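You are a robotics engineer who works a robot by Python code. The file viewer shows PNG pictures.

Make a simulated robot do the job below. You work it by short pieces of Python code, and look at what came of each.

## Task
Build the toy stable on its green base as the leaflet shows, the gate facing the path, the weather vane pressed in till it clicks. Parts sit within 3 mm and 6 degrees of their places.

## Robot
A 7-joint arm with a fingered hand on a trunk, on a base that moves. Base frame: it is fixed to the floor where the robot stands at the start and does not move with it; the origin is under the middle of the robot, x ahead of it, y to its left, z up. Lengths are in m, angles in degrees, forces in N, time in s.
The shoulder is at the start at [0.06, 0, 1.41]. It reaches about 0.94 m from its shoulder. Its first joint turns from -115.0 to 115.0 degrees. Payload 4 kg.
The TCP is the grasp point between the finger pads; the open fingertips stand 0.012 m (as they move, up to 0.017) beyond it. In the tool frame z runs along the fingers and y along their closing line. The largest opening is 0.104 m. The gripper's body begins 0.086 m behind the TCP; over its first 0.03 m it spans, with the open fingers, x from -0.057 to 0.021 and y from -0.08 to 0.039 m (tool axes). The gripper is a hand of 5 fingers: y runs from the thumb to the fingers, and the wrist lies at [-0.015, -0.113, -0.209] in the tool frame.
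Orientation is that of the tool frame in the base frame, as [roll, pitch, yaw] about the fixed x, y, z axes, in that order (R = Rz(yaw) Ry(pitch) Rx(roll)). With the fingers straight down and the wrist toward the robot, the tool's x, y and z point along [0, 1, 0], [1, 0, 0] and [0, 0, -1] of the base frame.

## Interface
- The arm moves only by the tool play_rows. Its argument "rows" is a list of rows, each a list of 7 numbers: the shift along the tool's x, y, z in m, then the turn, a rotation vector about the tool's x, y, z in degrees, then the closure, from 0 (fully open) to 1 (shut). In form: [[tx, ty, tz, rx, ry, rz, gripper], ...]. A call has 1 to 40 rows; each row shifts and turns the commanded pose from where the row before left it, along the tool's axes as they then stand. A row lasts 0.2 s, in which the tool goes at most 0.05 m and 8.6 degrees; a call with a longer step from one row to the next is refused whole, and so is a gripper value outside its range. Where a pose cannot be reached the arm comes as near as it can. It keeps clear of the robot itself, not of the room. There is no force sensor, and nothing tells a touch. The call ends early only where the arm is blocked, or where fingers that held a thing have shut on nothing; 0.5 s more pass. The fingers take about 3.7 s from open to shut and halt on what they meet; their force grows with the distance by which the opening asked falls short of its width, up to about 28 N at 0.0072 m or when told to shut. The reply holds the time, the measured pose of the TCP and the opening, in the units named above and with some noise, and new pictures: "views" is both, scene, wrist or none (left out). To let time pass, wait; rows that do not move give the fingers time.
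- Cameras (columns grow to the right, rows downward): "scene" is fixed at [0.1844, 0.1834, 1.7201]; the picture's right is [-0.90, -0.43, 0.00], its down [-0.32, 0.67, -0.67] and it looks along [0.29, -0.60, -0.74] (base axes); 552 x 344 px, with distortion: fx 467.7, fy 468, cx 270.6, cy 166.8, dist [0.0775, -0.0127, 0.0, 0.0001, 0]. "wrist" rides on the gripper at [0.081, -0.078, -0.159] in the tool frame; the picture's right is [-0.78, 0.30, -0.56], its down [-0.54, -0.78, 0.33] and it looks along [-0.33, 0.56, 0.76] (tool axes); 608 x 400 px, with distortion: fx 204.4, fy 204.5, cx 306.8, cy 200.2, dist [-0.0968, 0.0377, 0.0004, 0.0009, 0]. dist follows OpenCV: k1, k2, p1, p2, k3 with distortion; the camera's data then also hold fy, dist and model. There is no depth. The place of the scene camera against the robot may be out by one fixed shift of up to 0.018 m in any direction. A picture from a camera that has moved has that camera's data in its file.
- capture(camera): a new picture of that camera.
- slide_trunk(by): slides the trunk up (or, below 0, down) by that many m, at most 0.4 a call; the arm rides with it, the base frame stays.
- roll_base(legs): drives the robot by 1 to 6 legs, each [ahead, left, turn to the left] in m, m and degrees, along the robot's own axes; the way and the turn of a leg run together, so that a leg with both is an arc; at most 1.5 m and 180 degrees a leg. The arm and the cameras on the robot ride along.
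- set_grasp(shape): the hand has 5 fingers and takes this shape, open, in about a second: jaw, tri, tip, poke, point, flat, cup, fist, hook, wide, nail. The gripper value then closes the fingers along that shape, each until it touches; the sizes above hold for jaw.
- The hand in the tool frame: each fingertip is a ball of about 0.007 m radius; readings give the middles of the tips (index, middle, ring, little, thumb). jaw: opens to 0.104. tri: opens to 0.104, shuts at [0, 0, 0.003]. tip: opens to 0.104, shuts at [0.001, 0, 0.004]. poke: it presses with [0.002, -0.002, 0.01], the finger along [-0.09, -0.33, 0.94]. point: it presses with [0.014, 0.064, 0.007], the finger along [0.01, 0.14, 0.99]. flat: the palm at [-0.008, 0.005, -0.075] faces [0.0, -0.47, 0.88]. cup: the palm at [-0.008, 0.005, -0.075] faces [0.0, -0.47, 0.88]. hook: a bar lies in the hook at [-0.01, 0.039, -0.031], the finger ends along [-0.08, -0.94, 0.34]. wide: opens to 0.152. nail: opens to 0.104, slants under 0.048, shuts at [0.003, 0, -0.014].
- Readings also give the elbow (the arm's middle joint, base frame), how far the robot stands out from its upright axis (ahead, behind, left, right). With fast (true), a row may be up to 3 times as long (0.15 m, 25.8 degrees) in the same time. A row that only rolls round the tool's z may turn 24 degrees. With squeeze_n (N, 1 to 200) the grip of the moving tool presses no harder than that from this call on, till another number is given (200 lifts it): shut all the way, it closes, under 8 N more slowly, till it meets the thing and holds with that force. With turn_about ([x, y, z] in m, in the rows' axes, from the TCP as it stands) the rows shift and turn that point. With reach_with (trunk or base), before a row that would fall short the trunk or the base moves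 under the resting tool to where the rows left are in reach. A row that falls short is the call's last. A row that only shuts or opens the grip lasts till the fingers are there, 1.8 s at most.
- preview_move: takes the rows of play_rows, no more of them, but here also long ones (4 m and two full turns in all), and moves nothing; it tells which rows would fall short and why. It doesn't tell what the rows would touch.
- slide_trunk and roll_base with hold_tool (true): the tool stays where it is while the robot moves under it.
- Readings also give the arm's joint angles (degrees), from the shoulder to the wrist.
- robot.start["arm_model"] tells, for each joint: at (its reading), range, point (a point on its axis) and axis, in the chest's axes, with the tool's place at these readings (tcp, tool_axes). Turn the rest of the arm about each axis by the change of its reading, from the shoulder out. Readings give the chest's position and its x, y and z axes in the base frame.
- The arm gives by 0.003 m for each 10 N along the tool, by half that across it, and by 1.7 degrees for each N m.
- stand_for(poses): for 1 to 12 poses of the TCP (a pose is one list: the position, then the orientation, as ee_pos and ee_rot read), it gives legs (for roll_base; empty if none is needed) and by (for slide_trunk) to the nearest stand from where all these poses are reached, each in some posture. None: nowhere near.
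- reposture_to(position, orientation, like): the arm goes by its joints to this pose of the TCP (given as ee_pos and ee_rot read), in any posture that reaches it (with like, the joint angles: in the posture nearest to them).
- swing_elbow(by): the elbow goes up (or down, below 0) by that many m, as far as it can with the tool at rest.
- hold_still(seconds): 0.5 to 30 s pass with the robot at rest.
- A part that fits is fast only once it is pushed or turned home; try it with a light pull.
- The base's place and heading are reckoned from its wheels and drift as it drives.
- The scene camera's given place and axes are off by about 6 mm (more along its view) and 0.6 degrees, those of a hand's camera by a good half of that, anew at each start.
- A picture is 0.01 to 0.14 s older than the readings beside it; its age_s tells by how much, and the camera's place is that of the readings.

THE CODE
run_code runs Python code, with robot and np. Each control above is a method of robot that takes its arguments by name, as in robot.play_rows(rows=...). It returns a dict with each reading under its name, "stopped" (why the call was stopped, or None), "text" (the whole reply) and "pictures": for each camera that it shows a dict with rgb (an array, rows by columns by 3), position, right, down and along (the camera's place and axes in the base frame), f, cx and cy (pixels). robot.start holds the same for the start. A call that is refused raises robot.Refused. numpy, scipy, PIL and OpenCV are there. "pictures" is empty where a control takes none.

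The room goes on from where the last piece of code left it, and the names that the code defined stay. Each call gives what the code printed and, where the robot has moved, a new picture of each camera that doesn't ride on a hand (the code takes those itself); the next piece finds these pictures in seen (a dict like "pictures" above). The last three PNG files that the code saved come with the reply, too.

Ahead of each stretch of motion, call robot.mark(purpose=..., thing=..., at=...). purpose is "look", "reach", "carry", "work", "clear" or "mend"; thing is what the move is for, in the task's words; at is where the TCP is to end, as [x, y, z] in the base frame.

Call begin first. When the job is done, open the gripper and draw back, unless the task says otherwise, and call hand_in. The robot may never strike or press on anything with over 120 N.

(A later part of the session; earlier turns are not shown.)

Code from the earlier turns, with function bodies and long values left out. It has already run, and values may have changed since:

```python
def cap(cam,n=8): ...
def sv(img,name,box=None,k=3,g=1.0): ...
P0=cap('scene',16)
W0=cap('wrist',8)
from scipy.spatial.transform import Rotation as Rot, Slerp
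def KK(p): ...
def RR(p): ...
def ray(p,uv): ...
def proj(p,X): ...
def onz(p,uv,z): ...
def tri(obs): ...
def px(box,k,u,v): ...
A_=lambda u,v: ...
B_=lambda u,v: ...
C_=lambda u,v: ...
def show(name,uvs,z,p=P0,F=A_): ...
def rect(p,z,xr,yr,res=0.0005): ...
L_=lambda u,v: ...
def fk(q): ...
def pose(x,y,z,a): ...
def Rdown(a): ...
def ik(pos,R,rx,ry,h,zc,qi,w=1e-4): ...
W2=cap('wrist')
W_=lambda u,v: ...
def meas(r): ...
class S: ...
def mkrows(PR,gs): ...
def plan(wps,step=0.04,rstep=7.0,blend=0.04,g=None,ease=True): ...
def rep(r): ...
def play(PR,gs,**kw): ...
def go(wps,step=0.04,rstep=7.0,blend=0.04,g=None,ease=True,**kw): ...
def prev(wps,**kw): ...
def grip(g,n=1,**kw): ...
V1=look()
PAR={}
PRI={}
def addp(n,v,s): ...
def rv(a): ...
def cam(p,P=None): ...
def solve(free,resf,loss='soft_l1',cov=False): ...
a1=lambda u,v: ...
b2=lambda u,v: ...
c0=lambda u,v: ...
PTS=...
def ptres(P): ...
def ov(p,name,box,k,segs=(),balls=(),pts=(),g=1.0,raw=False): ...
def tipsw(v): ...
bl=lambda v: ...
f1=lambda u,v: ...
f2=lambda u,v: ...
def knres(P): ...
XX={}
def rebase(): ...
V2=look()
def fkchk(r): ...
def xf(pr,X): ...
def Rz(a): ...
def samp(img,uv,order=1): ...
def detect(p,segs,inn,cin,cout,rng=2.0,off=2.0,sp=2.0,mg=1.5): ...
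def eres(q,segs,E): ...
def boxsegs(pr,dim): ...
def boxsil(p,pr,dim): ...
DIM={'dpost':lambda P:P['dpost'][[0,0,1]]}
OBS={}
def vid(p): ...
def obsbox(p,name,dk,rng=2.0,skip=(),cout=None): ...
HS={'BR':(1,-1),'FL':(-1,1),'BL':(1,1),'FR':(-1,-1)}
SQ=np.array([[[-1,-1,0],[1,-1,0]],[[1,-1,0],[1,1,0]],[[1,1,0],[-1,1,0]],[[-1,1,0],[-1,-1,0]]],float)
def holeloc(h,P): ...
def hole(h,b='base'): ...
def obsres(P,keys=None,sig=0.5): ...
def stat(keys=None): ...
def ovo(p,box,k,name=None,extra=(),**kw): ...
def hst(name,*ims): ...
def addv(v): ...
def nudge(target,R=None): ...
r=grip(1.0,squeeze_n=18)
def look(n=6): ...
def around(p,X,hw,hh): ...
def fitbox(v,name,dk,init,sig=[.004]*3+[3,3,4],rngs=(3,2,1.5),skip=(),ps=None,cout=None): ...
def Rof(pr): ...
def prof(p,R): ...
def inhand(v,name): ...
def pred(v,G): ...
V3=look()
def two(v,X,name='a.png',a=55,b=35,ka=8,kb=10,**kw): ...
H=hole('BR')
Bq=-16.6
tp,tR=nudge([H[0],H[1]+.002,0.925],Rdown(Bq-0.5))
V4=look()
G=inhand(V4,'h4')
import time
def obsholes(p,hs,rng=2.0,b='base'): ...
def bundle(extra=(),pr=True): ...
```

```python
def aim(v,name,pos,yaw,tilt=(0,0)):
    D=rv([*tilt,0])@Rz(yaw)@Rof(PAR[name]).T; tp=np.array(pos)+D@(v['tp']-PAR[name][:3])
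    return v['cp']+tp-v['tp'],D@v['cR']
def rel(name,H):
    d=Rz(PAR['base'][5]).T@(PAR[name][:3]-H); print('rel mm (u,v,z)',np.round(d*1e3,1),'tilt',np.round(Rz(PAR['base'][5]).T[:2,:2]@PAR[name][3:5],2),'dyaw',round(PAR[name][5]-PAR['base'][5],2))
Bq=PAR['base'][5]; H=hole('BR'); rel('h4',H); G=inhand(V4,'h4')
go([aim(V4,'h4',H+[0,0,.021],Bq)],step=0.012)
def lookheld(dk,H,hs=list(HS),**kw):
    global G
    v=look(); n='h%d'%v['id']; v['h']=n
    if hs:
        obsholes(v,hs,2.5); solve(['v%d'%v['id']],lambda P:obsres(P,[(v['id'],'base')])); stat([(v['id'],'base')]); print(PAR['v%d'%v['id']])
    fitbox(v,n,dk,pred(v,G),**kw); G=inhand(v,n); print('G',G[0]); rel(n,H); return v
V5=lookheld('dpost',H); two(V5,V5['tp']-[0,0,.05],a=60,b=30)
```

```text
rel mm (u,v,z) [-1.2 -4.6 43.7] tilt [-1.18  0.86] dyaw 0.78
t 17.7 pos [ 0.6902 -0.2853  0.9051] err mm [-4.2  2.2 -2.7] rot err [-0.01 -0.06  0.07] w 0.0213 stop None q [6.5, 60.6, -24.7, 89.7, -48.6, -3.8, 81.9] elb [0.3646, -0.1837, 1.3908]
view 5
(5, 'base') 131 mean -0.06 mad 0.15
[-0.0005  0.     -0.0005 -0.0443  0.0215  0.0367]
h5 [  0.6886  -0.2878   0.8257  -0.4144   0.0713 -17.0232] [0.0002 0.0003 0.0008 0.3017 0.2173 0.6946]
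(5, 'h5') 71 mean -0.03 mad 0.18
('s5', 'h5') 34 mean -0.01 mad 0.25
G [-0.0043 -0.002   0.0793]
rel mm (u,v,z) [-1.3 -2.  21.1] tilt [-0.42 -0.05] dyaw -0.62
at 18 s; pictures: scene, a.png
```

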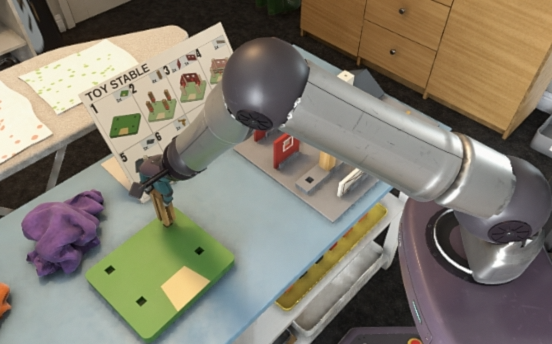

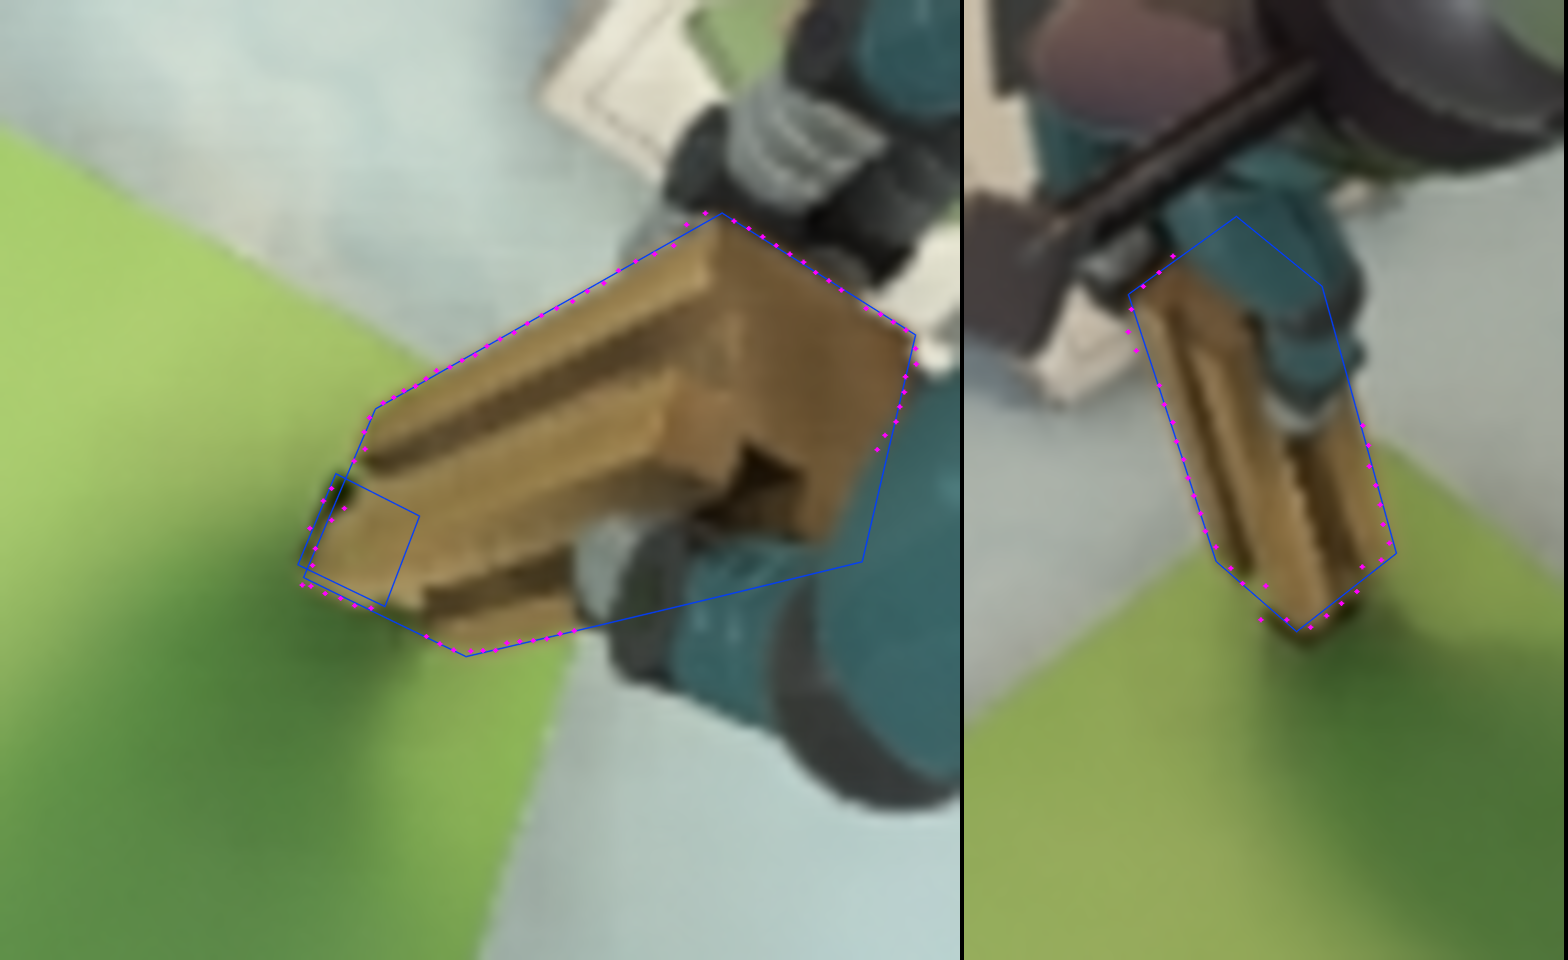

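```python
bx=(250,200,345,275)
hst('a.png',*[ov(v,None,bx,5.5,segs=OBS[(4,'h4')][1](PAR)@np.eye(3) if v is V4 else [(s-V4['tp'])@V4['tR']@v['tR'].T+v['tp'] for s in OBS[(4,'h4')][1](PAR)]) for v in (V3,V4,V5)])
sv(128+2*(V5['rgb']-V4['rgb']),'b.png',(230,150,420,310),6)
for v in (V3,V4,V5): print(v['tips'][[0,1,4]].tolist(),v['tR'].T@(v['position']-v['tp']),Rot.from_matrix(v['tR'].T@RR(v)).as_euler('xyz',degrees=True))
```

```text
[[0.0089, 0.0172, 0.0039], [-0.0085, 0.0189, 0.0043], [-0.0004, -0.0192, 0.0031]] [ 0.0793 -0.0797 -0.1577] [ 23.6002  33.8297 159.0717]
[[0.0089, 0.0172, 0.0039], [-0.0095, 0.0188, 0.0036], [-0.0004, -0.0192, 0.0031]] [ 0.0812 -0.0802 -0.1583] [ 23.5278  33.7187 159.0959]
[[0.0089, 0.0172, 0.0039], [-0.0095, 0.0188, 0.0036], [-0.0004, -0.0192, 0.0031]] [ 0.0797 -0.0792 -0.1594] [ 23.5902  33.7815 159.0831]
at 18 s; pictures: a.png, b.png
```

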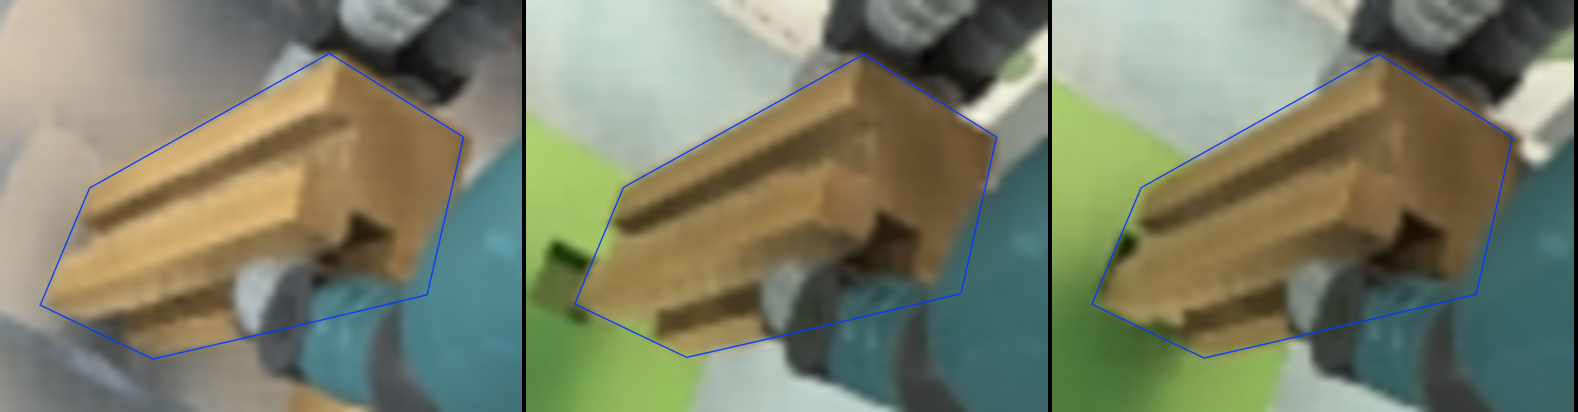

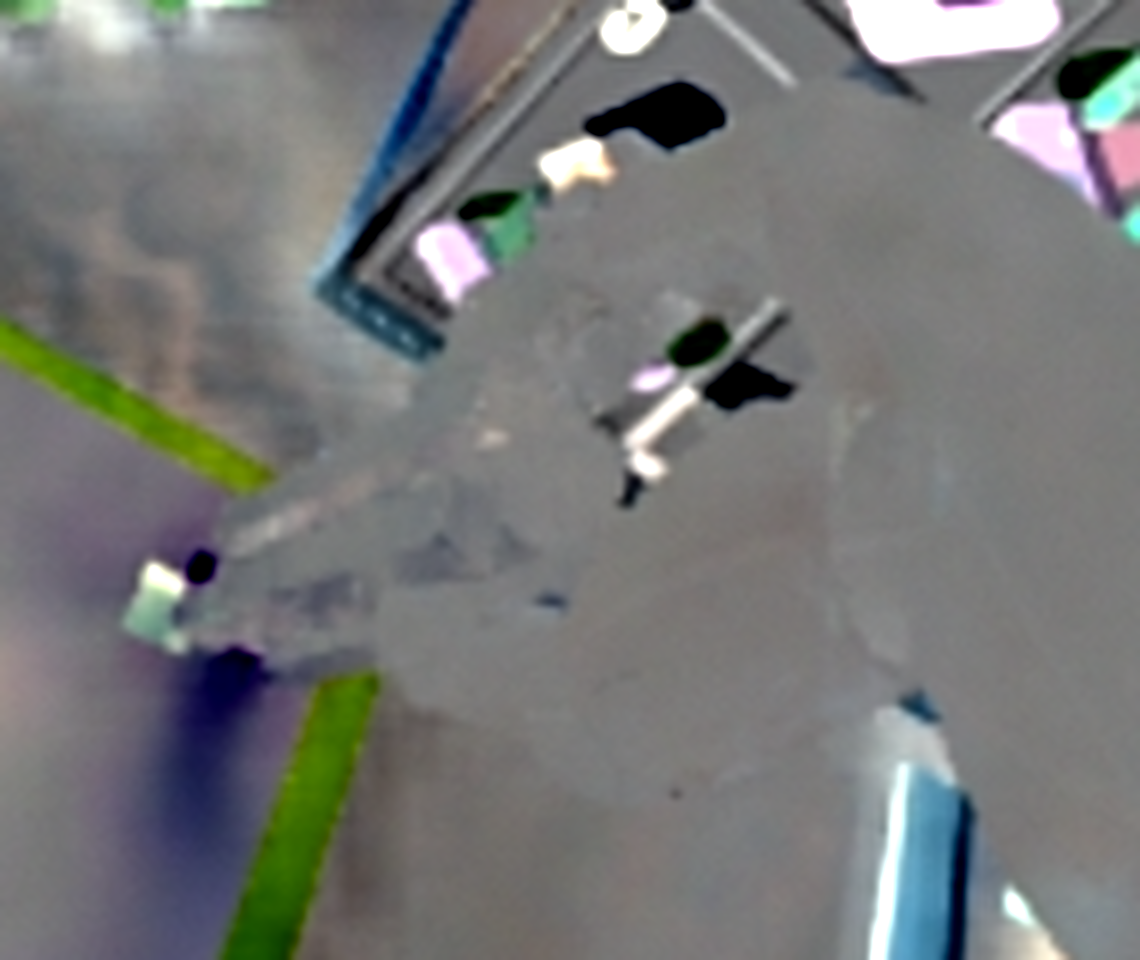

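```python
W0['tp'],W0['tR']=meas(robot.start)
for v in (W0,W2,V1,V2): print(v['tR'].T@(v['position']-v['tp']))
CT=np.mean([v['tR'].T@(v['position']-v['tp']) for v in (W0,W0,W2,V1,V2,V3,V4,V5)],0); RCT=Rot.from_matrix([v['tR'].T@RR(v) for v in (W0,W2,V1,V2,V3,V4,V5)]).mean().as_matrix(); print(CT)
def settool(v): v['tR']=RR(v)@RCT.T; v['tp']=v['position']-v['tR']@CT
for v in S.views: settool(v)
def look(n=5):
    sc=cap('scene',2); w=cap('wrist',n); settool(w); w['cp'],w['cR']=S.p.copy(),S.R.copy(); w['tips']=np.array(S.r['fingertips']); w['r']=S.r; S.views.append(w); w['id']=len(S.views)-1
    w['scene']=cap('scene',n); addv(w); S.v=w; print('view',w['id'],'tp',w['tp'],'err',np.round((w['tp']-S.p)*1e3,1)); return w
G=inhand(V5,'h5'); print(V5['tp'],[inhand(v,'h%d'%v['id'])[0] for v in (V3,V4,V5)])
V6=lookheld('dpost',H)
```

```text
[ 0.0811 -0.079  -0.1589]
[ 0.0824 -0.08   -0.1582]
[ 0.081  -0.0791 -0.1585]
[ 0.081  -0.0796 -0.1595]
[ 0.0809 -0.0795 -0.1587]
[ 0.69   -0.2864  0.9057] [array([-0.0012, -0.0014,  0.0777]), array([-0.0031, -0.0015,  0.0793]), array([-0.0033, -0.0021,  0.0799])]
view 6 tp [ 0.69   -0.2864  0.9057] err [-4.4  1.1 -2.1]
(6, 'base') 131 mean -0.06 mad 0.14
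[-0.0005  0.     -0.0005 -0.0443  0.0215  0.0381]
h6 [  0.6887  -0.288    0.8257  -0.4471   0.047  -16.8347] [0.0002 0.0003 0.0008 0.2986 0.2155 0.6864]
(6, 'h6') 72 mean -0.03 mad 0.20
('s6', 'h6') 34 mean 0.01 mad 0.22
G [-0.0034 -0.002   0.08  ]
rel mm (u,v,z) [-1.2 -2.1 21. ] tilt [-0.44 -0.08] dyaw -0.44
at 18 s; pictures: none, as the robot has not moved
```

```python
def addv(v): addp('v%d'%v['id'],[0]*6,[.0006]*3+[.06]*3); v['scene']['id']='s%d'%v['id']
for v in S.views: PRI['v%d'%v['id']][1][:3]=.0006
for k in [k for k in OBS if k[0] in (6,'s6')]: del OBS[k]
go([aim(V6,'h6',H+[0,0,.019],Bq),aim(V6,'h6',H+[0,0,.009],Bq)],step=0.004,blend=0.001,ease=False)
V7=lookheld('dpost',H); two(V7,V7['tp']-[0,0,.05],a=60,b=30)
```

```text
t 19.0 pos [ 0.6922 -0.285   0.8965] err mm [-3.9  1.5  0.7] rot err [ 0.43 -0.19  0.14] w 0.0214 stop None q [5.9, 62.5, -26.1, 88.6, -53.1, -5.8, 87.8] elb [0.3654, -0.1811, 1.3827]
view 7 tp [ 0.6932 -0.2843  0.8979] err [-2.8  2.1  2.1]
(7, 'base') 133 mean -0.03 mad 0.13
[-0.0005  0.0003 -0.0007 -0.018   0.0059  0.0362]
h7 [  0.6918  -0.2852   0.8174   0.5423   0.2057 -16.1416] [0.0002 0.0003 0.0008 0.2945 0.2231 0.6929]
(7, 'h7') 72 mean -0.02 mad 0.16
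('s7', 'h7') 32 mean 0.02 mad 0.13
G [-0.0037 -0.0023  0.0803]
rel mm (u,v,z) [ 1.   1.5 12.8] tilt [0.46 0.35] dyaw 0.26
at 19 s; pictures: scene, a.png
```

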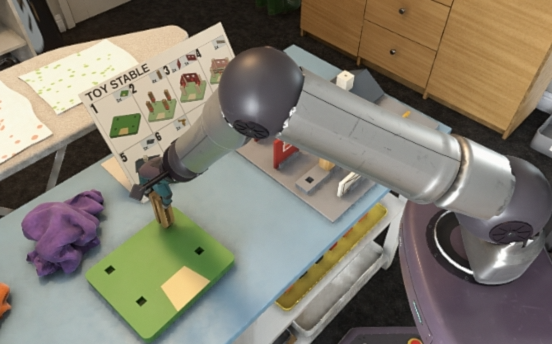

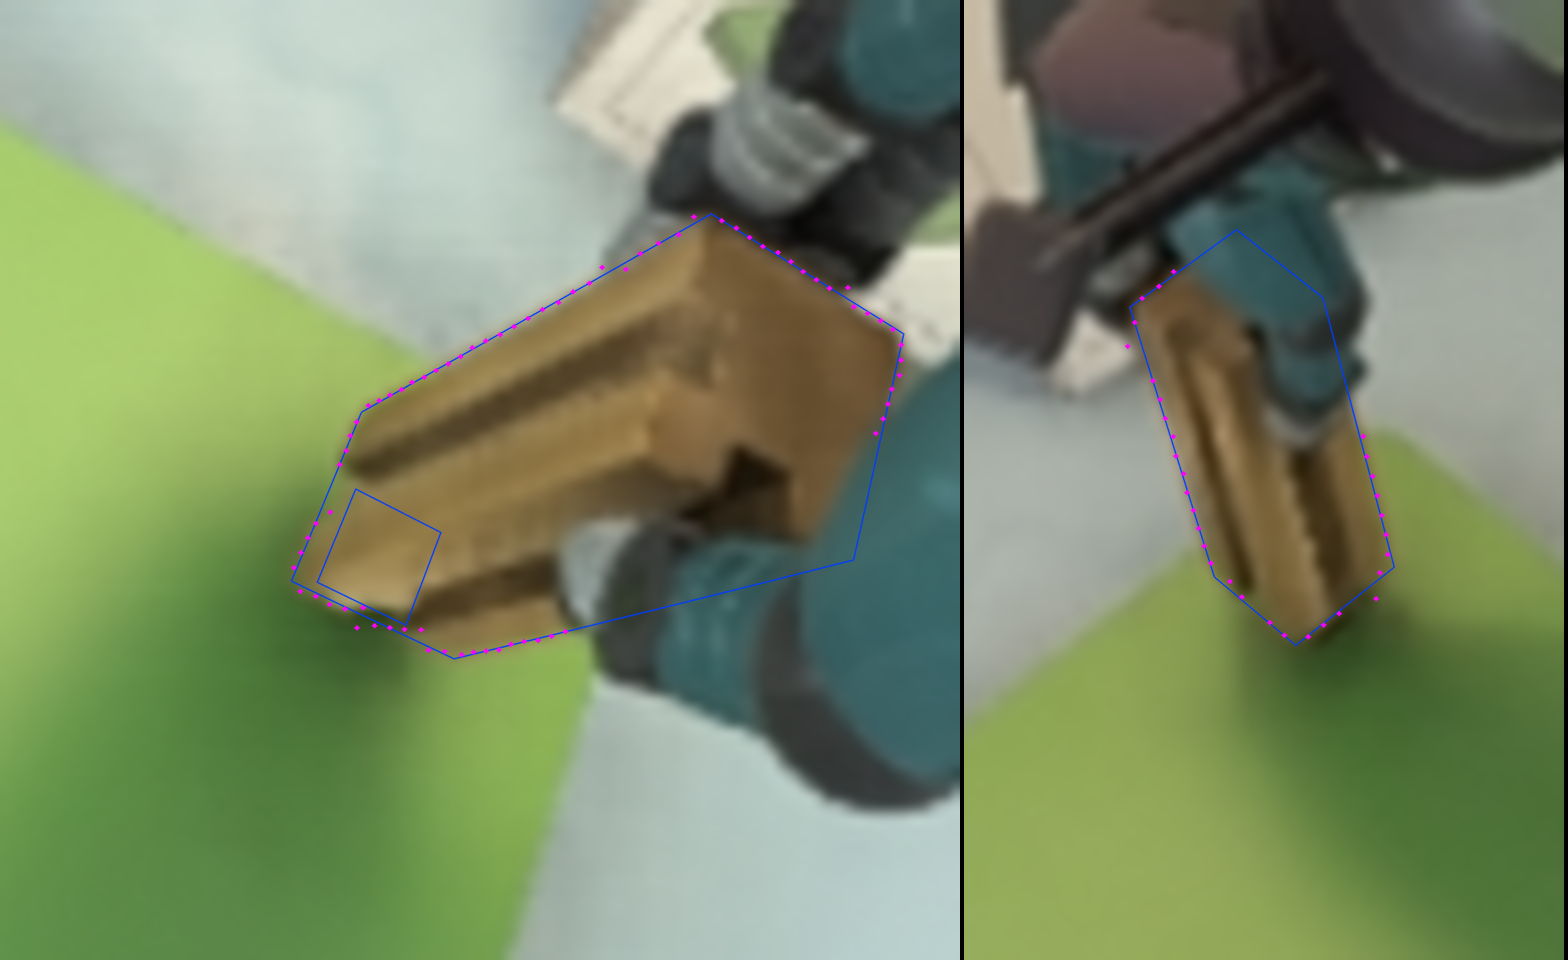

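```python
print(V6['tips'][[0,1,4]].tolist(),V7['tips'][[0,1,4]].tolist())
for v in (V4,V5,V7): fkchk(v['r'])
a=V6['rgb'];b=V7['rgb']; sv(128+3*(b*a[200:275,290:345].mean()/b[200:275,290:345].mean()-a),'b.png',(240,190,360,290),8)
def fkerr(v):
    r=v['r'];p,R,_=fk(np.array(r['joint angles'])); C=Rz(26.7); return np.round((C@p+[0.04,-0.31,1.22]-v['cp'])*1e3,1),np.round(Rot.from_matrix(C@R@v['cR'].T).as_rotvec(degrees=True),2)
for v in (V1,V2,V3,V4,V5,V7):
    if 'r' in v: print(v['id'],fkerr(v))
```

```text
[[0.0089, 0.0172, 0.0039], [-0.0095, 0.0188, 0.0036], [-0.0004, -0.0192, 0.0031]] [[0.009, 0.0167, 0.004], [-0.0092, 0.0178, 0.003], [-0.0004, -0.0192, 0.0031]]
fk-meas mm [-11.6  -2.8   5.2] [0.0354, -0.3168, 1.2209] [0.009, -0.0014, 1.0] [-0.8, 0.19] [0.0265, -0.3165, 26.7]
fk-meas mm [-11.7  -4.9   5.1] [0.0352, -0.3169, 1.2209] [0.0088, -0.0015, 1.0] [-0.8, 0.19] [0.0265, -0.3165, 26.7]
fk-meas mm [-10.   -4.3   5.4] [0.0348, -0.3177, 1.2207] [0.0081, -0.0015, 1.0] [-0.8, 0.19] [0.0265, -0.3165, 26.7]
3 (array([-4.6,  6.8, -0.2]), array([ 0.18, -1.25,  0.33]))
4 (array([-6.7,  6.1,  7.8]), array([ 0.27, -1.2 ,  0.46]))
5 (array([-8.5,  4.6,  7.1]), array([ 0.13, -1.13,  0.14]))
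7 (array([-6.2,  5.3, 10.6]), array([ 0.42, -1.31,  0.2 ]))
at 19 s; pictures: b.png
```

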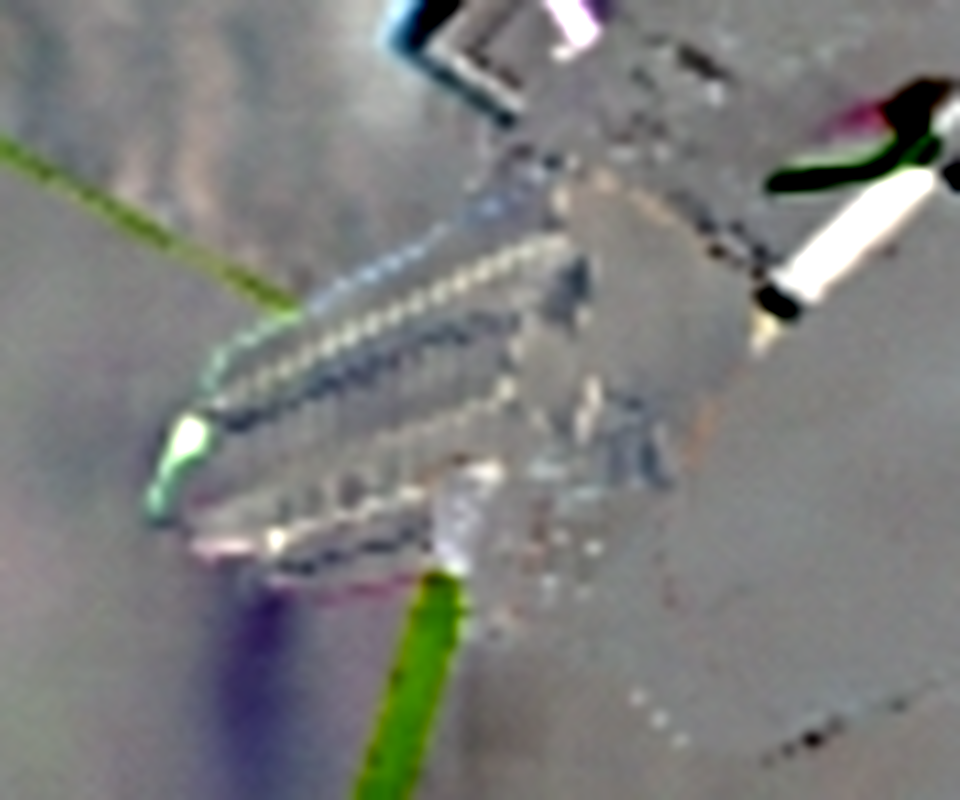

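```python
RB=Rz(Bq)
go([(S.p+[0,0,.004],None),(S.p+[0,0,.004]+RB@[-.001,-.0015,0],None)],step=0.004,blend=0.001,ease=False)
V8=lookheld('dpost',H); print(V8['tips'][[0,1,4]].tolist())
```

```text
t 19.7 pos [ 0.6909 -0.2865  0.8966] err mm [-3.8  1.1 -3.2] rot err [ 0.37 -0.07  0.14] w 0.0213 stop None q [5.6, 62.2, -26.6, 89.3, -52.9, -6.3, 87.7] elb [0.3705, -0.1783, 1.3826]
view 8 tp [ 0.6909 -0.2875  0.8972] err [-3.8  0.1 -2.5]
(8, 'base') 123 mean 0.02 mad 0.14
[-0.0007  0.0014  0.0003  0.0363  0.0227  0.0296]
h8 [  0.6892  -0.2874   0.8187  -0.2564  -0.3046 -15.7241] [0.0002 0.0003 0.0008 0.2873 0.2225 0.7009]
(8, 'h8') 72 mean -0.06 mad 0.17
('s8', 'h8') 34 mean -0.05 mad 0.17
G [-0.0026 -0.0028  0.0785]
rel mm (u,v,z) [-0.9 -1.4 14. ] tilt [-0.16 -0.36] dyaw 0.67
[[0.009, 0.0167, 0.004], [-0.0092, 0.0178, 0.003], [-0.0004, -0.0192, 0.0031]]
at 20 s; pictures: scene
```

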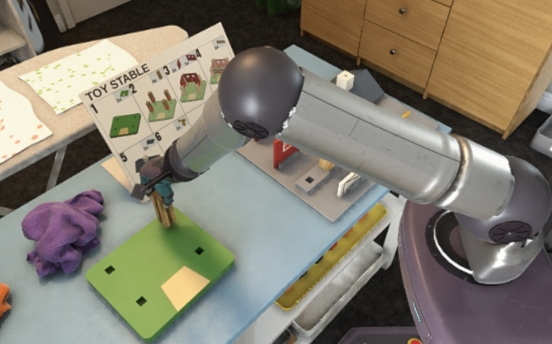

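```python
def ctool(v,P=None):
    P=P or PAR; k='v%d'%v['id']; return v['tp']+P[k][:3],rv(P[k][3:])@v['tR']
def inhand(v,name):
    p,R=ctool(v); return R.T@(PAR[name][:3]-p),R.T@Rof(PAR[name])
def pred(v,G):
    p,R=ctool(v); return prof(p+R@G[0],R@G[1])
bundle(); H=hole('BR')
for v in (V3,V4,V5,V7,V8):
    g=inhand(v,'h%d'%v['id']); print(v['id'],g[0],g[0]+g[1]@[0,0,.075],'tool rel',np.round(RB.T@(ctool(v)[0]-H)*1e3,1),'cmd rel',np.round(RB.T@(v['cp']-H)*1e3,1)); rel('h%d'%v['id'],H)
sq=xf(PAR['p1'],SQ*.0167/2)
hst('a.png',ov(V4['scene'],None,around(P0,PAR['p1'][:3],18,18),20,segs=sq),ovo(V8,around(V8,H,25,25),16))
a=V8['rgb'];b=V7['rgb']; sv(128+3*(b*a[200:275,290:345].mean()/b[200:275,290:345].mean()-a),'b.png',(240,190,360,290),8)
```

```text
sc [ 0.0054 -0.0013 -0.0047 -0.1001 -0.4816  0.1928] [0.0024 0.0025 0.0023 0.1438 0.1257 0.0665]
wc [-0.0024 -0.0008 -0.0032 -0.5934  0.1929  0.1079] [0.0006 0.0006 0.0011 0.0637 0.0803 0.0711]
dbase [0.1097 0.1593 0.0168] [0.0002 0.0003 0.    ]
dpost [0.0292 0.0994] [0.0001 0.0004]
v0 [ 0.0002 -0.0004  0.0006 -0.0154 -0.0139 -0.0264] [0.0005 0.0005 0.0005 0.05   0.0517 0.0449]
v1 [-0.0006  0.0005  0.0001  0.0692 -0.0299 -0.0127] [0.0003 0.0004 0.0004 0.0481 0.0487 0.042 ]
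v2 [ 0.0002  0.0003 -0.0009 -0.0119  0.0079  0.0202] [0.0003 0.0004 0.0004 0.0556 0.0535 0.0547]
v3 [ 0.0007  0.      0.0002  0.0021 -0.0045  0.0003] [0.0004 0.0005 0.0005 0.0598 0.0596 0.06  ]
v4 [ 0.0005 -0.0007  0.0003 -0.0266 -0.0062 -0.0134] [0.0003 0.0003 0.0003 0.0483 0.055  0.0393]
v5 [-0.0001 -0.0004 -0.0004 -0.0336  0.0145  0.0062] [0.0003 0.0003 0.0003 0.0562 0.0562 0.0397]
v7 [-0.0001 -0.0002 -0.0005 -0.0164  0.0013  0.007 ] [0.0003 0.0003 0.0003 0.0562 0.0562 0.0395]
v8 [-0.0003  0.001   0.0005  0.0312  0.0217  0.008 ] [0.0003 0.0003 0.0003 0.0563 0.0561 0.0398]
base [  0.6613  -0.1949   0.8045   0.0073  -0.0155 -16.5175] [0.0007 0.0008 0.001  0.0467 0.0469 0.0741]
h3 [  0.4391  -0.556    0.806   -0.6346   0.4675 -17.8809] [0.0006 0.0009 0.0013 0.3789 0.2522 0.7322]
h4 [  0.6888  -0.2908   0.8483  -0.8939   1.1376 -15.7013] [0.0006 0.0008 0.0011 0.3317 0.2559 0.6835]
h5 [  0.6894  -0.2882   0.8257  -0.4664   0.0138 -17.1414] [0.0006 0.0008 0.0012 0.3391 0.2524 0.6995]
h7 [  0.6926  -0.2856   0.8175   0.5014   0.1586 -16.2451] [0.0006 0.0008 0.0012 0.334  0.2585 0.6967]
h8 [  0.69    -0.2878   0.8187  -0.2861  -0.3324 -15.8242] [0.0006 0.0008 0.0012 0.3256 0.2567 0.7053]
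p1 [  0.4398  -0.5538   0.8067   0.0076  -0.0117 -18.8268] [0.0005 0.0006 0.0008 0.0876 0.0823 0.5506]
p2 [  0.4175  -0.6171   0.8068   0.0218  -0.0133 -17.854 ] [0.0005 0.0006 0.0009 0.0949 0.0944 1.0109]
p3 [  0.3955  -0.6811   0.807   -0.0153   0.0106 -19.1977] [0.0006 0.0006 0.0011 0.0981 0.098  1.1342]
p4 [  0.3734  -0.7458   0.806   -0.016    0.0467 -17.3262] [0.0005 0.0006 0.001  0.0975 0.0928 0.6661]
time 4.929677963256836
3 [-0.0012 -0.0014  0.0779] [-0.0001 -0.0011  0.0029] tool rel [-164.4 -328.4   79.4] cmd rel [-162.2 -329.5   85.7]
rel mm (u,v,z) [-165.2 -329.8    1.5] tilt [-0.74  0.27] dyaw -1.36
4 [-0.0027 -0.0013  0.0796] [-0.0013 -0.0003  0.0047] tool rel [  0.2  -1.7 123.4] cmd rel [  3.3  -2.7 125.9]
rel mm (u,v,z) [-1.2 -4.5 43.7] tilt [-1.18  0.84] dyaw 0.82
5 [-0.0029 -0.0012  0.0796] [-0.001  -0.0003  0.0046] tool rel [ -1.3  -0.3 100.8] cmd rel [  3.3   0.3 103.3]
rel mm (u,v,z) [-1.4 -1.8 21.1] tilt [-0.45 -0.12] dyaw -0.62
7 [-0.0036 -0.0013  0.0798] [-0.0019  0.0002  0.0048] tool rel [ 1.2  2.8 92.9] cmd rel [ 4.5  1.7 91.2]
rel mm (u,v,z) [ 1.   1.6 13. ] tilt [0.44 0.29] dyaw 0.27
8 [-0.0037 -0.0013  0.079 ] [-0.0012 -0.0008  0.004 ] tool rel [-0.7  0.1 93.2] cmd rel [ 3.5  0.2 95.2]
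rel mm (u,v,z) [-0.9 -1.3 14.2] tilt [-0.18 -0.4 ] dyaw 0.69
at 20 s; pictures: a.png, b.png
```

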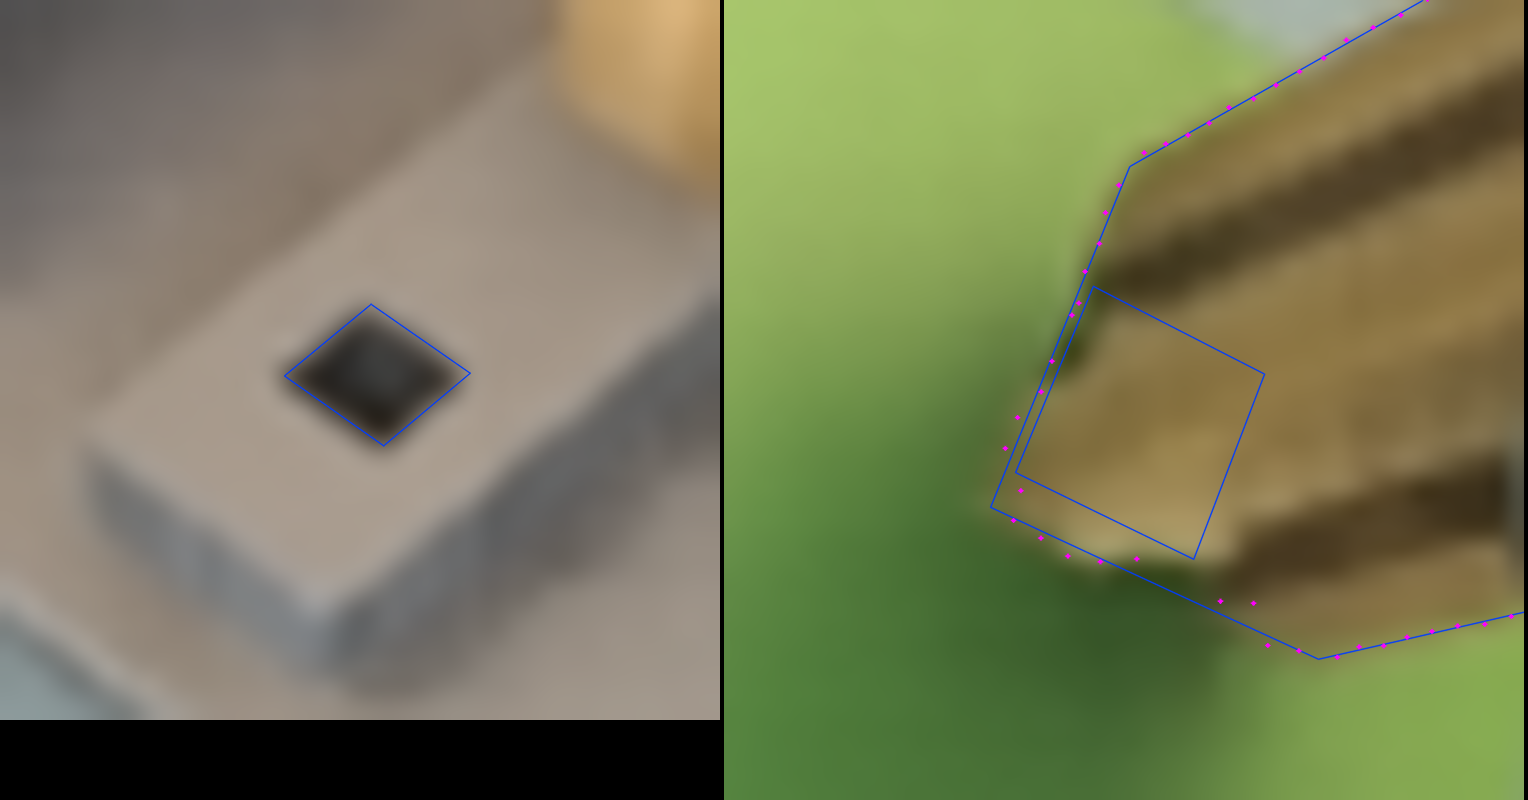

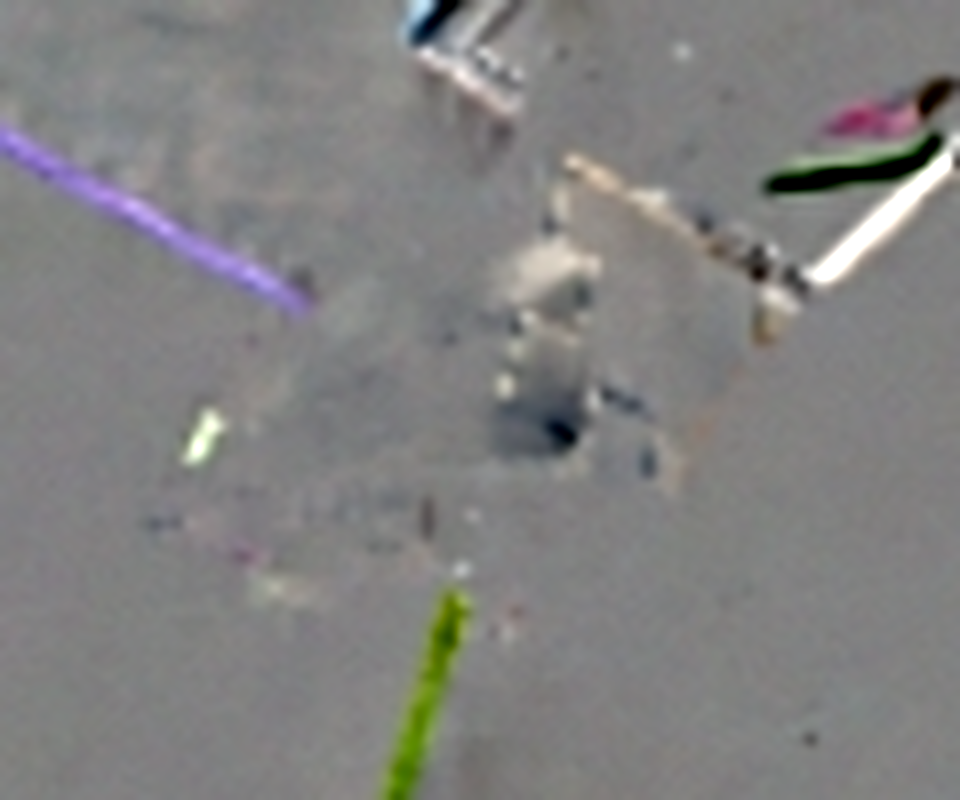

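```python
bx=(298,143,326,190)
hst('a.png',*[ov(p,None,bx,18,segs=boxsegs(PAR['p1'],DIM['dpost'](PAR))[boxsil(P0,PAR['p1'],DIM['dpost'](PAR))[0]]) for p in (P0,V2['scene'],V3['scene'])])
rk=lambda p:rect(cam(p),0.8068,(0.40,0.48),(-0.59,-0.50),0.00012)
hst('b.png',rk(V2).clip(0,255).astype(np.uint8),rk(V3).clip(0,255).astype(np.uint8))
```

```text
at 20 s; pictures: a.png, b.png
```

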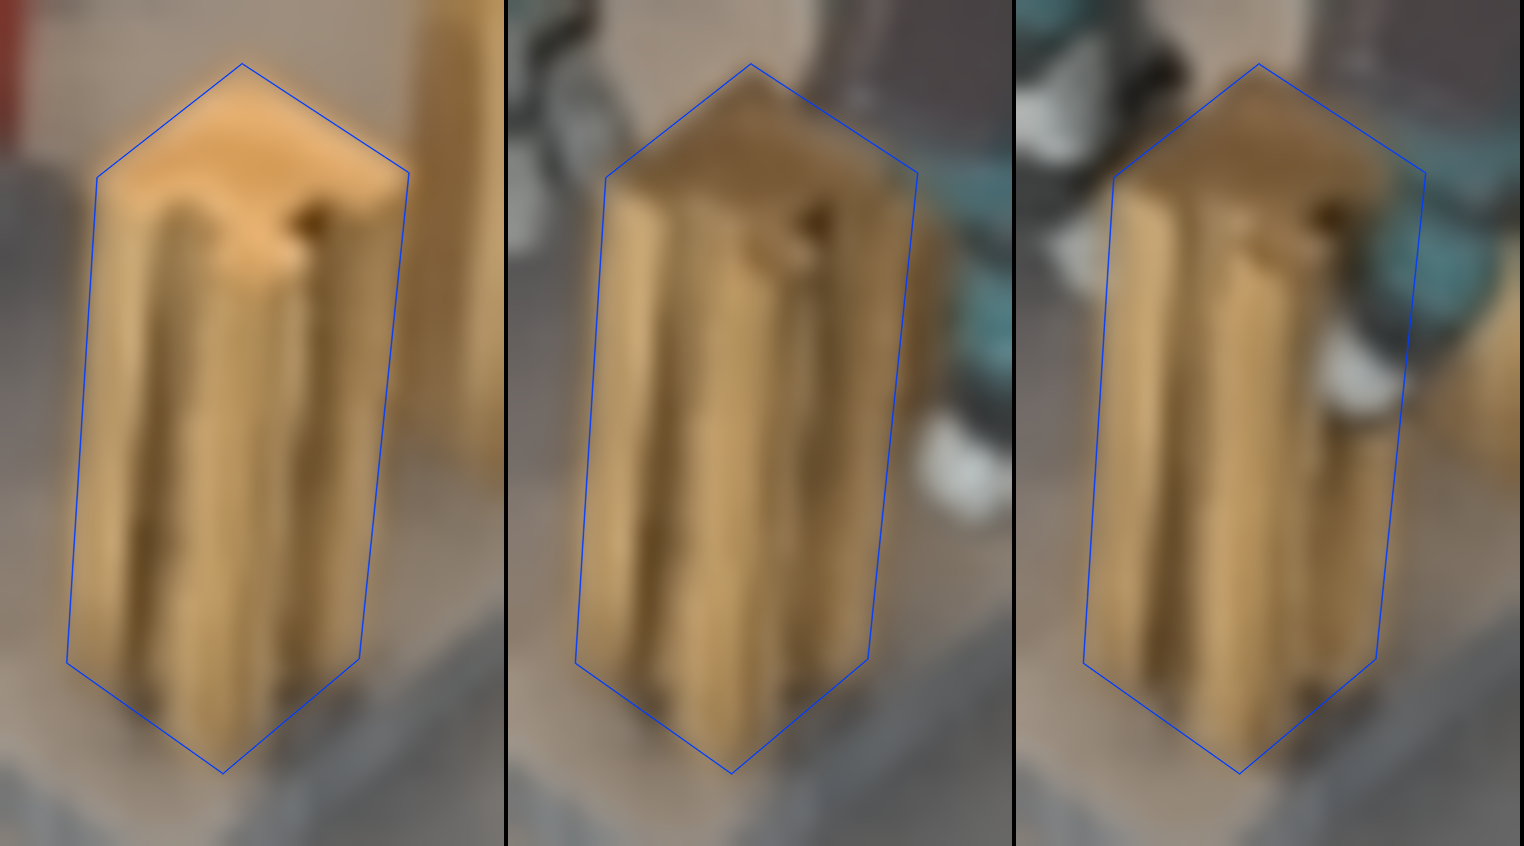

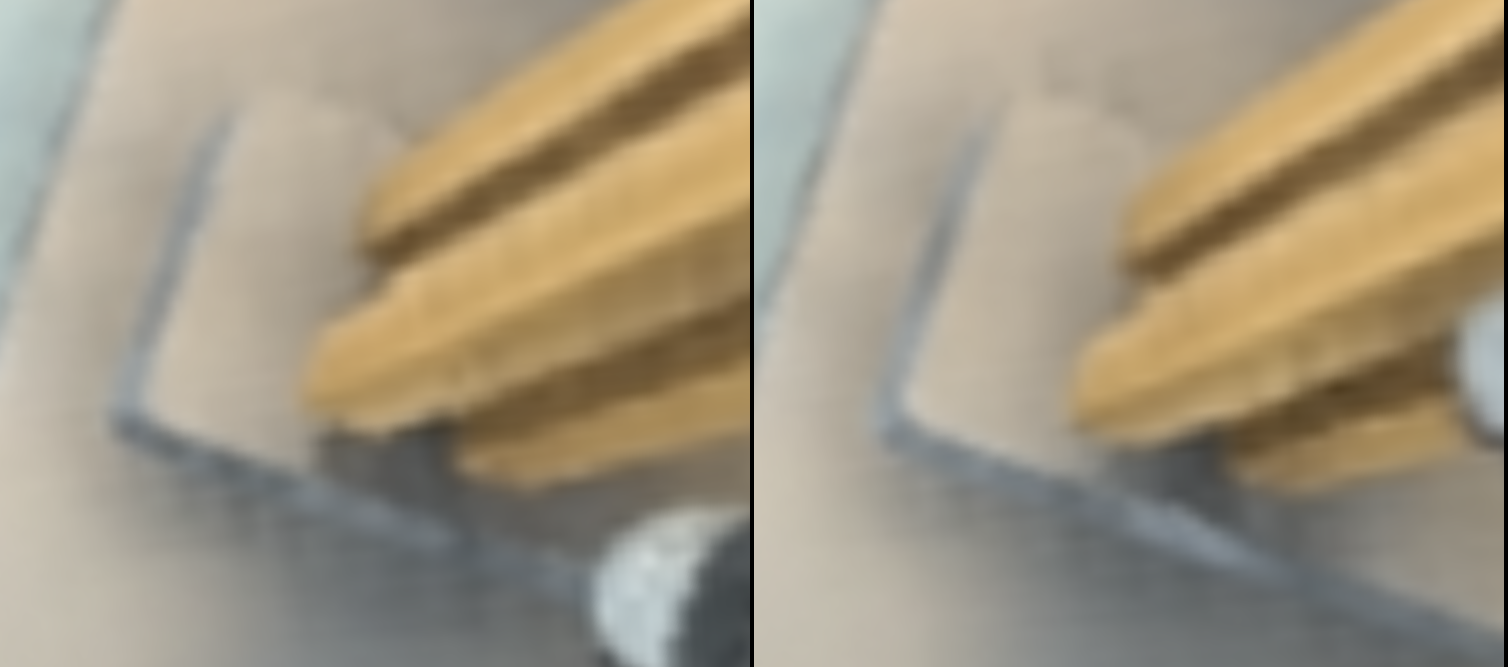

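```python
for k in [k for k in OBS if k[0] in (3,'s3')]: del OBS[k]
def addv(v): addp('v%d'%v['id'],[0]*6,[.001]*3+[.08]*3); v['scene']['id']='s%d'%v['id']
for v in S.views: PRI['v%d'%v['id']][1][:]=[.001]*3+[.08]*3
def mv(du,dv,dz,step=0.004,**kw): return go([(S.p+RB@np.array([du,dv,dz])*1e-3,None)],step=step,ease=False,**kw)
def st(v): print('tool rel',np.round(RB.T@(ctool(v)[0]-H)*1e3,1),'cmd rel',np.round(RB.T@(v['cp']-H)*1e3,1),'diff',np.round(RB.T@(ctool(v)[0]-v['cp'])*1e3,1),v['tips'][[0,1,4]].tolist())
mv(.8,1.3,0)
G=inhand(V8,'h8'); V9=lookheld('dpost',H); st(V9)
```

```text
t 20.1 pos [ 0.6925 -0.2859  0.897 ] err mm [-3.3  0.7 -2.8] rot err [ 0.37 -0.07  0.14] w 0.0213 stop None q [5.7, 62.3, -26.4, 89.0, -53.0, -6.1, 87.7] elb [0.3705, -0.1783, 1.3826]
view 9 tp [ 0.6918 -0.2861  0.8973] err [-4.   0.5 -2.5]
(9, 'base') 134 mean 0.04 mad 0.16
[-0.0003  0.0004  0.0001  0.0081  0.0227 -0.0235]
h9 [  0.691   -0.2869   0.8174   0.0477  -0.0507 -16.5154] [0.0002 0.0003 0.0008 0.2987 0.2221 0.6886]
(9, 'h9') 70 mean -0.03 mad 0.19
('s9', 'h9') 33 mean 0.04 mad 0.17
G [-0.0037 -0.0013  0.0799]
rel mm (u,v,z) [-0.2 -0.1 12.8] tilt [ 0.06 -0.04] dyaw 0.0
tool rel [-0.   1.2 92.8] cmd rel [ 4.3  1.5 95.2] diff [-4.4 -0.4 -2.4] [[0.009, 0.0167, 0.004], [-0.0092, 0.0178, 0.003], [-0.0004, -0.0192, 0.0031]]
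at 20 s; pictures: scene
```

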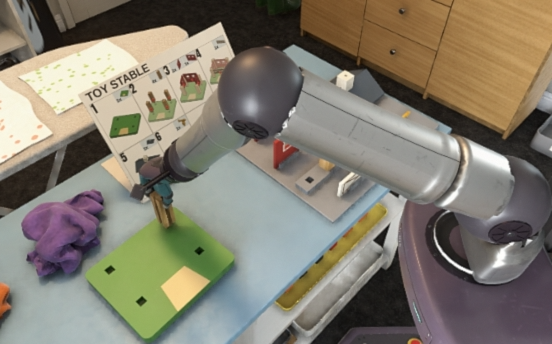

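```python
mv(0.1,0,-3,step=0.0015)
V10=lookheld('dpost',H); st(V10)
```

```text
t 21.0 pos [ 0.6928 -0.2839  0.8933] err mm [-3.1  2.7 -3.5] rot err [ 0.21 -0.23  0.13] w 0.0213 stop None q [5.3, 62.7, -26.7, 88.9, -52.6, -6.2, 87.8] elb [0.3683, -0.1754, 1.3834]
view 10 tp [ 0.6916 -0.2835  0.8951] err [-4.3  3.1 -1.7]
(10, 'base') 130 mean 0.00 mad 0.10
[ 0.0002 -0.0008  0.0003 -0.0123  0.0278 -0.0384]
h10 [  0.6912  -0.2865   0.8157  -0.573   -0.01   -15.7125] [0.0002 0.0003 0.0008 0.2854 0.2153 0.6882]
(10, 'h10') 71 mean 0.03 mad 0.19
('s10', 'h10') 32 mean 0.03 mad 0.12
G [-0.0046 -0.0011  0.0796]
rel mm (u,v,z) [-0.1  0.4 11.1] tilt [-0.55 -0.17] dyaw 0.81
tool rel [-0.1  2.6 90.9] cmd rel [ 4.4  1.5 92.2] diff [-4.6  1.1 -1.4] [[0.009, 0.0167, 0.004], [-0.0092, 0.0178, 0.003], [-0.0004, -0.0192, 0.0031]]
at 21 s; pictures: scene
```

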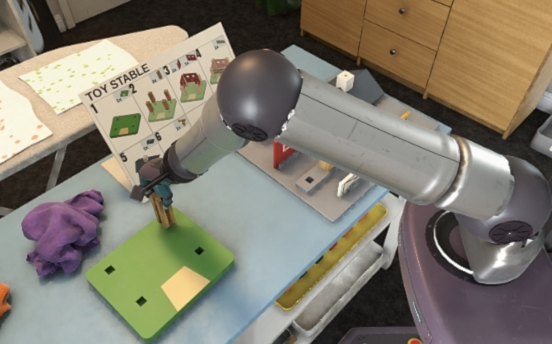

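```python
mv(0,-0.8,-6,step=0.002)
V11=lookheld('dpost',H); st(V11)
```

```text
t 22.4 pos [ 0.6911 -0.2854  0.8896] err mm [-4.6  2.  -1.2] rot err [ 0.28 -0.35  0.13] w 0.0213 stop None q [4.9, 63.7, -27.6, 88.7, -51.7, -7.1, 87.7] elb [0.3724, -0.1723, 1.377]
view 11 tp [ 0.6922 -0.2853  0.8895] err [-3.5  2.1 -1.3]
(11, 'base') 139 mean 0.01 mad 0.14
[-0.0004 -0.0004  0.0005 -0.0079  0.0364 -0.051 ]
h11 [  0.6912  -0.2868   0.811    0.068   -0.268  -14.2227] [0.0002 0.0003 0.0008 0.3008 0.2252 0.7604]
(11, 'h11') 69 mean 0.00 mad 0.23
('s11', 'h11') 32 mean -0.06 mad 0.14
G [-0.0036 -0.0013  0.0789]
rel mm (u,v,z) [-0.   0.1  6.5] tilt [ 0.14 -0.24] dyaw 2.29
tool rel [ 0.2  1.2 85.5] cmd rel [ 4.4  0.7 86.2] diff [-4.2  0.5 -0.8] [[0.009, 0.0167, 0.004], [-0.0092, 0.0178, 0.003], [-0.0004, -0.0192, 0.0031]]
at 22 s; pictures: scene
```

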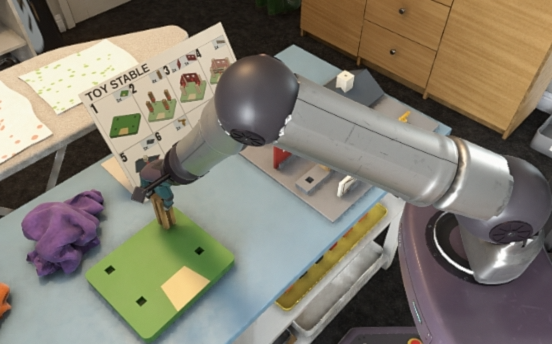

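```python
mv(0,-0.3,-9,step=0.003)
V12=lookheld('dpost',H); st(V12); two(V12,V12['tp']-[0,0,.05],a=60,b=30)
```

```text
t 23.5 pos [ 0.6907 -0.2853  0.8834] err mm [-4.9  2.4  1.6] rot err [ 0.34 -0.48  0.13] w 0.0219 stop None q [4.3, 65.2, -28.6, 88.2, -50.3, -8.0, 87.6] elb [0.371, -0.1658, 1.3645]
view 12 tp [ 0.6915 -0.2859  0.8828] err [-4.1  1.8  1. ]
(12, 'base') 135 mean 0.02 mad 0.12
[ 0.0002 -0.0001  0.0008 -0.0025  0.0353 -0.0349]
h12 [  0.6911  -0.287    0.8046  -0.0648   0.0137 -16.3587] [0.0002 0.0003 0.0008 0.3016 0.2282 0.678 ]
(12, 'h12') 69 mean -0.03 mad 0.20
('s12', 'h12') 31 mean -0.03 mad 0.10
G [-0.0036 -0.0015  0.0789]
rel mm (u,v,z) [-0.  -0.2  0. ] tilt [-0.07 -0.01] dyaw 0.16
tool rel [ 0.2  0.9 79. ] cmd rel [ 4.4  0.4 77.2] diff [-4.2  0.5  1.7] [[0.009, 0.0167, 0.004], [-0.0092, 0.0178, 0.003], [-0.0004, -0.0192, 0.0031]]
at 24 s; pictures: scene, a.png
```

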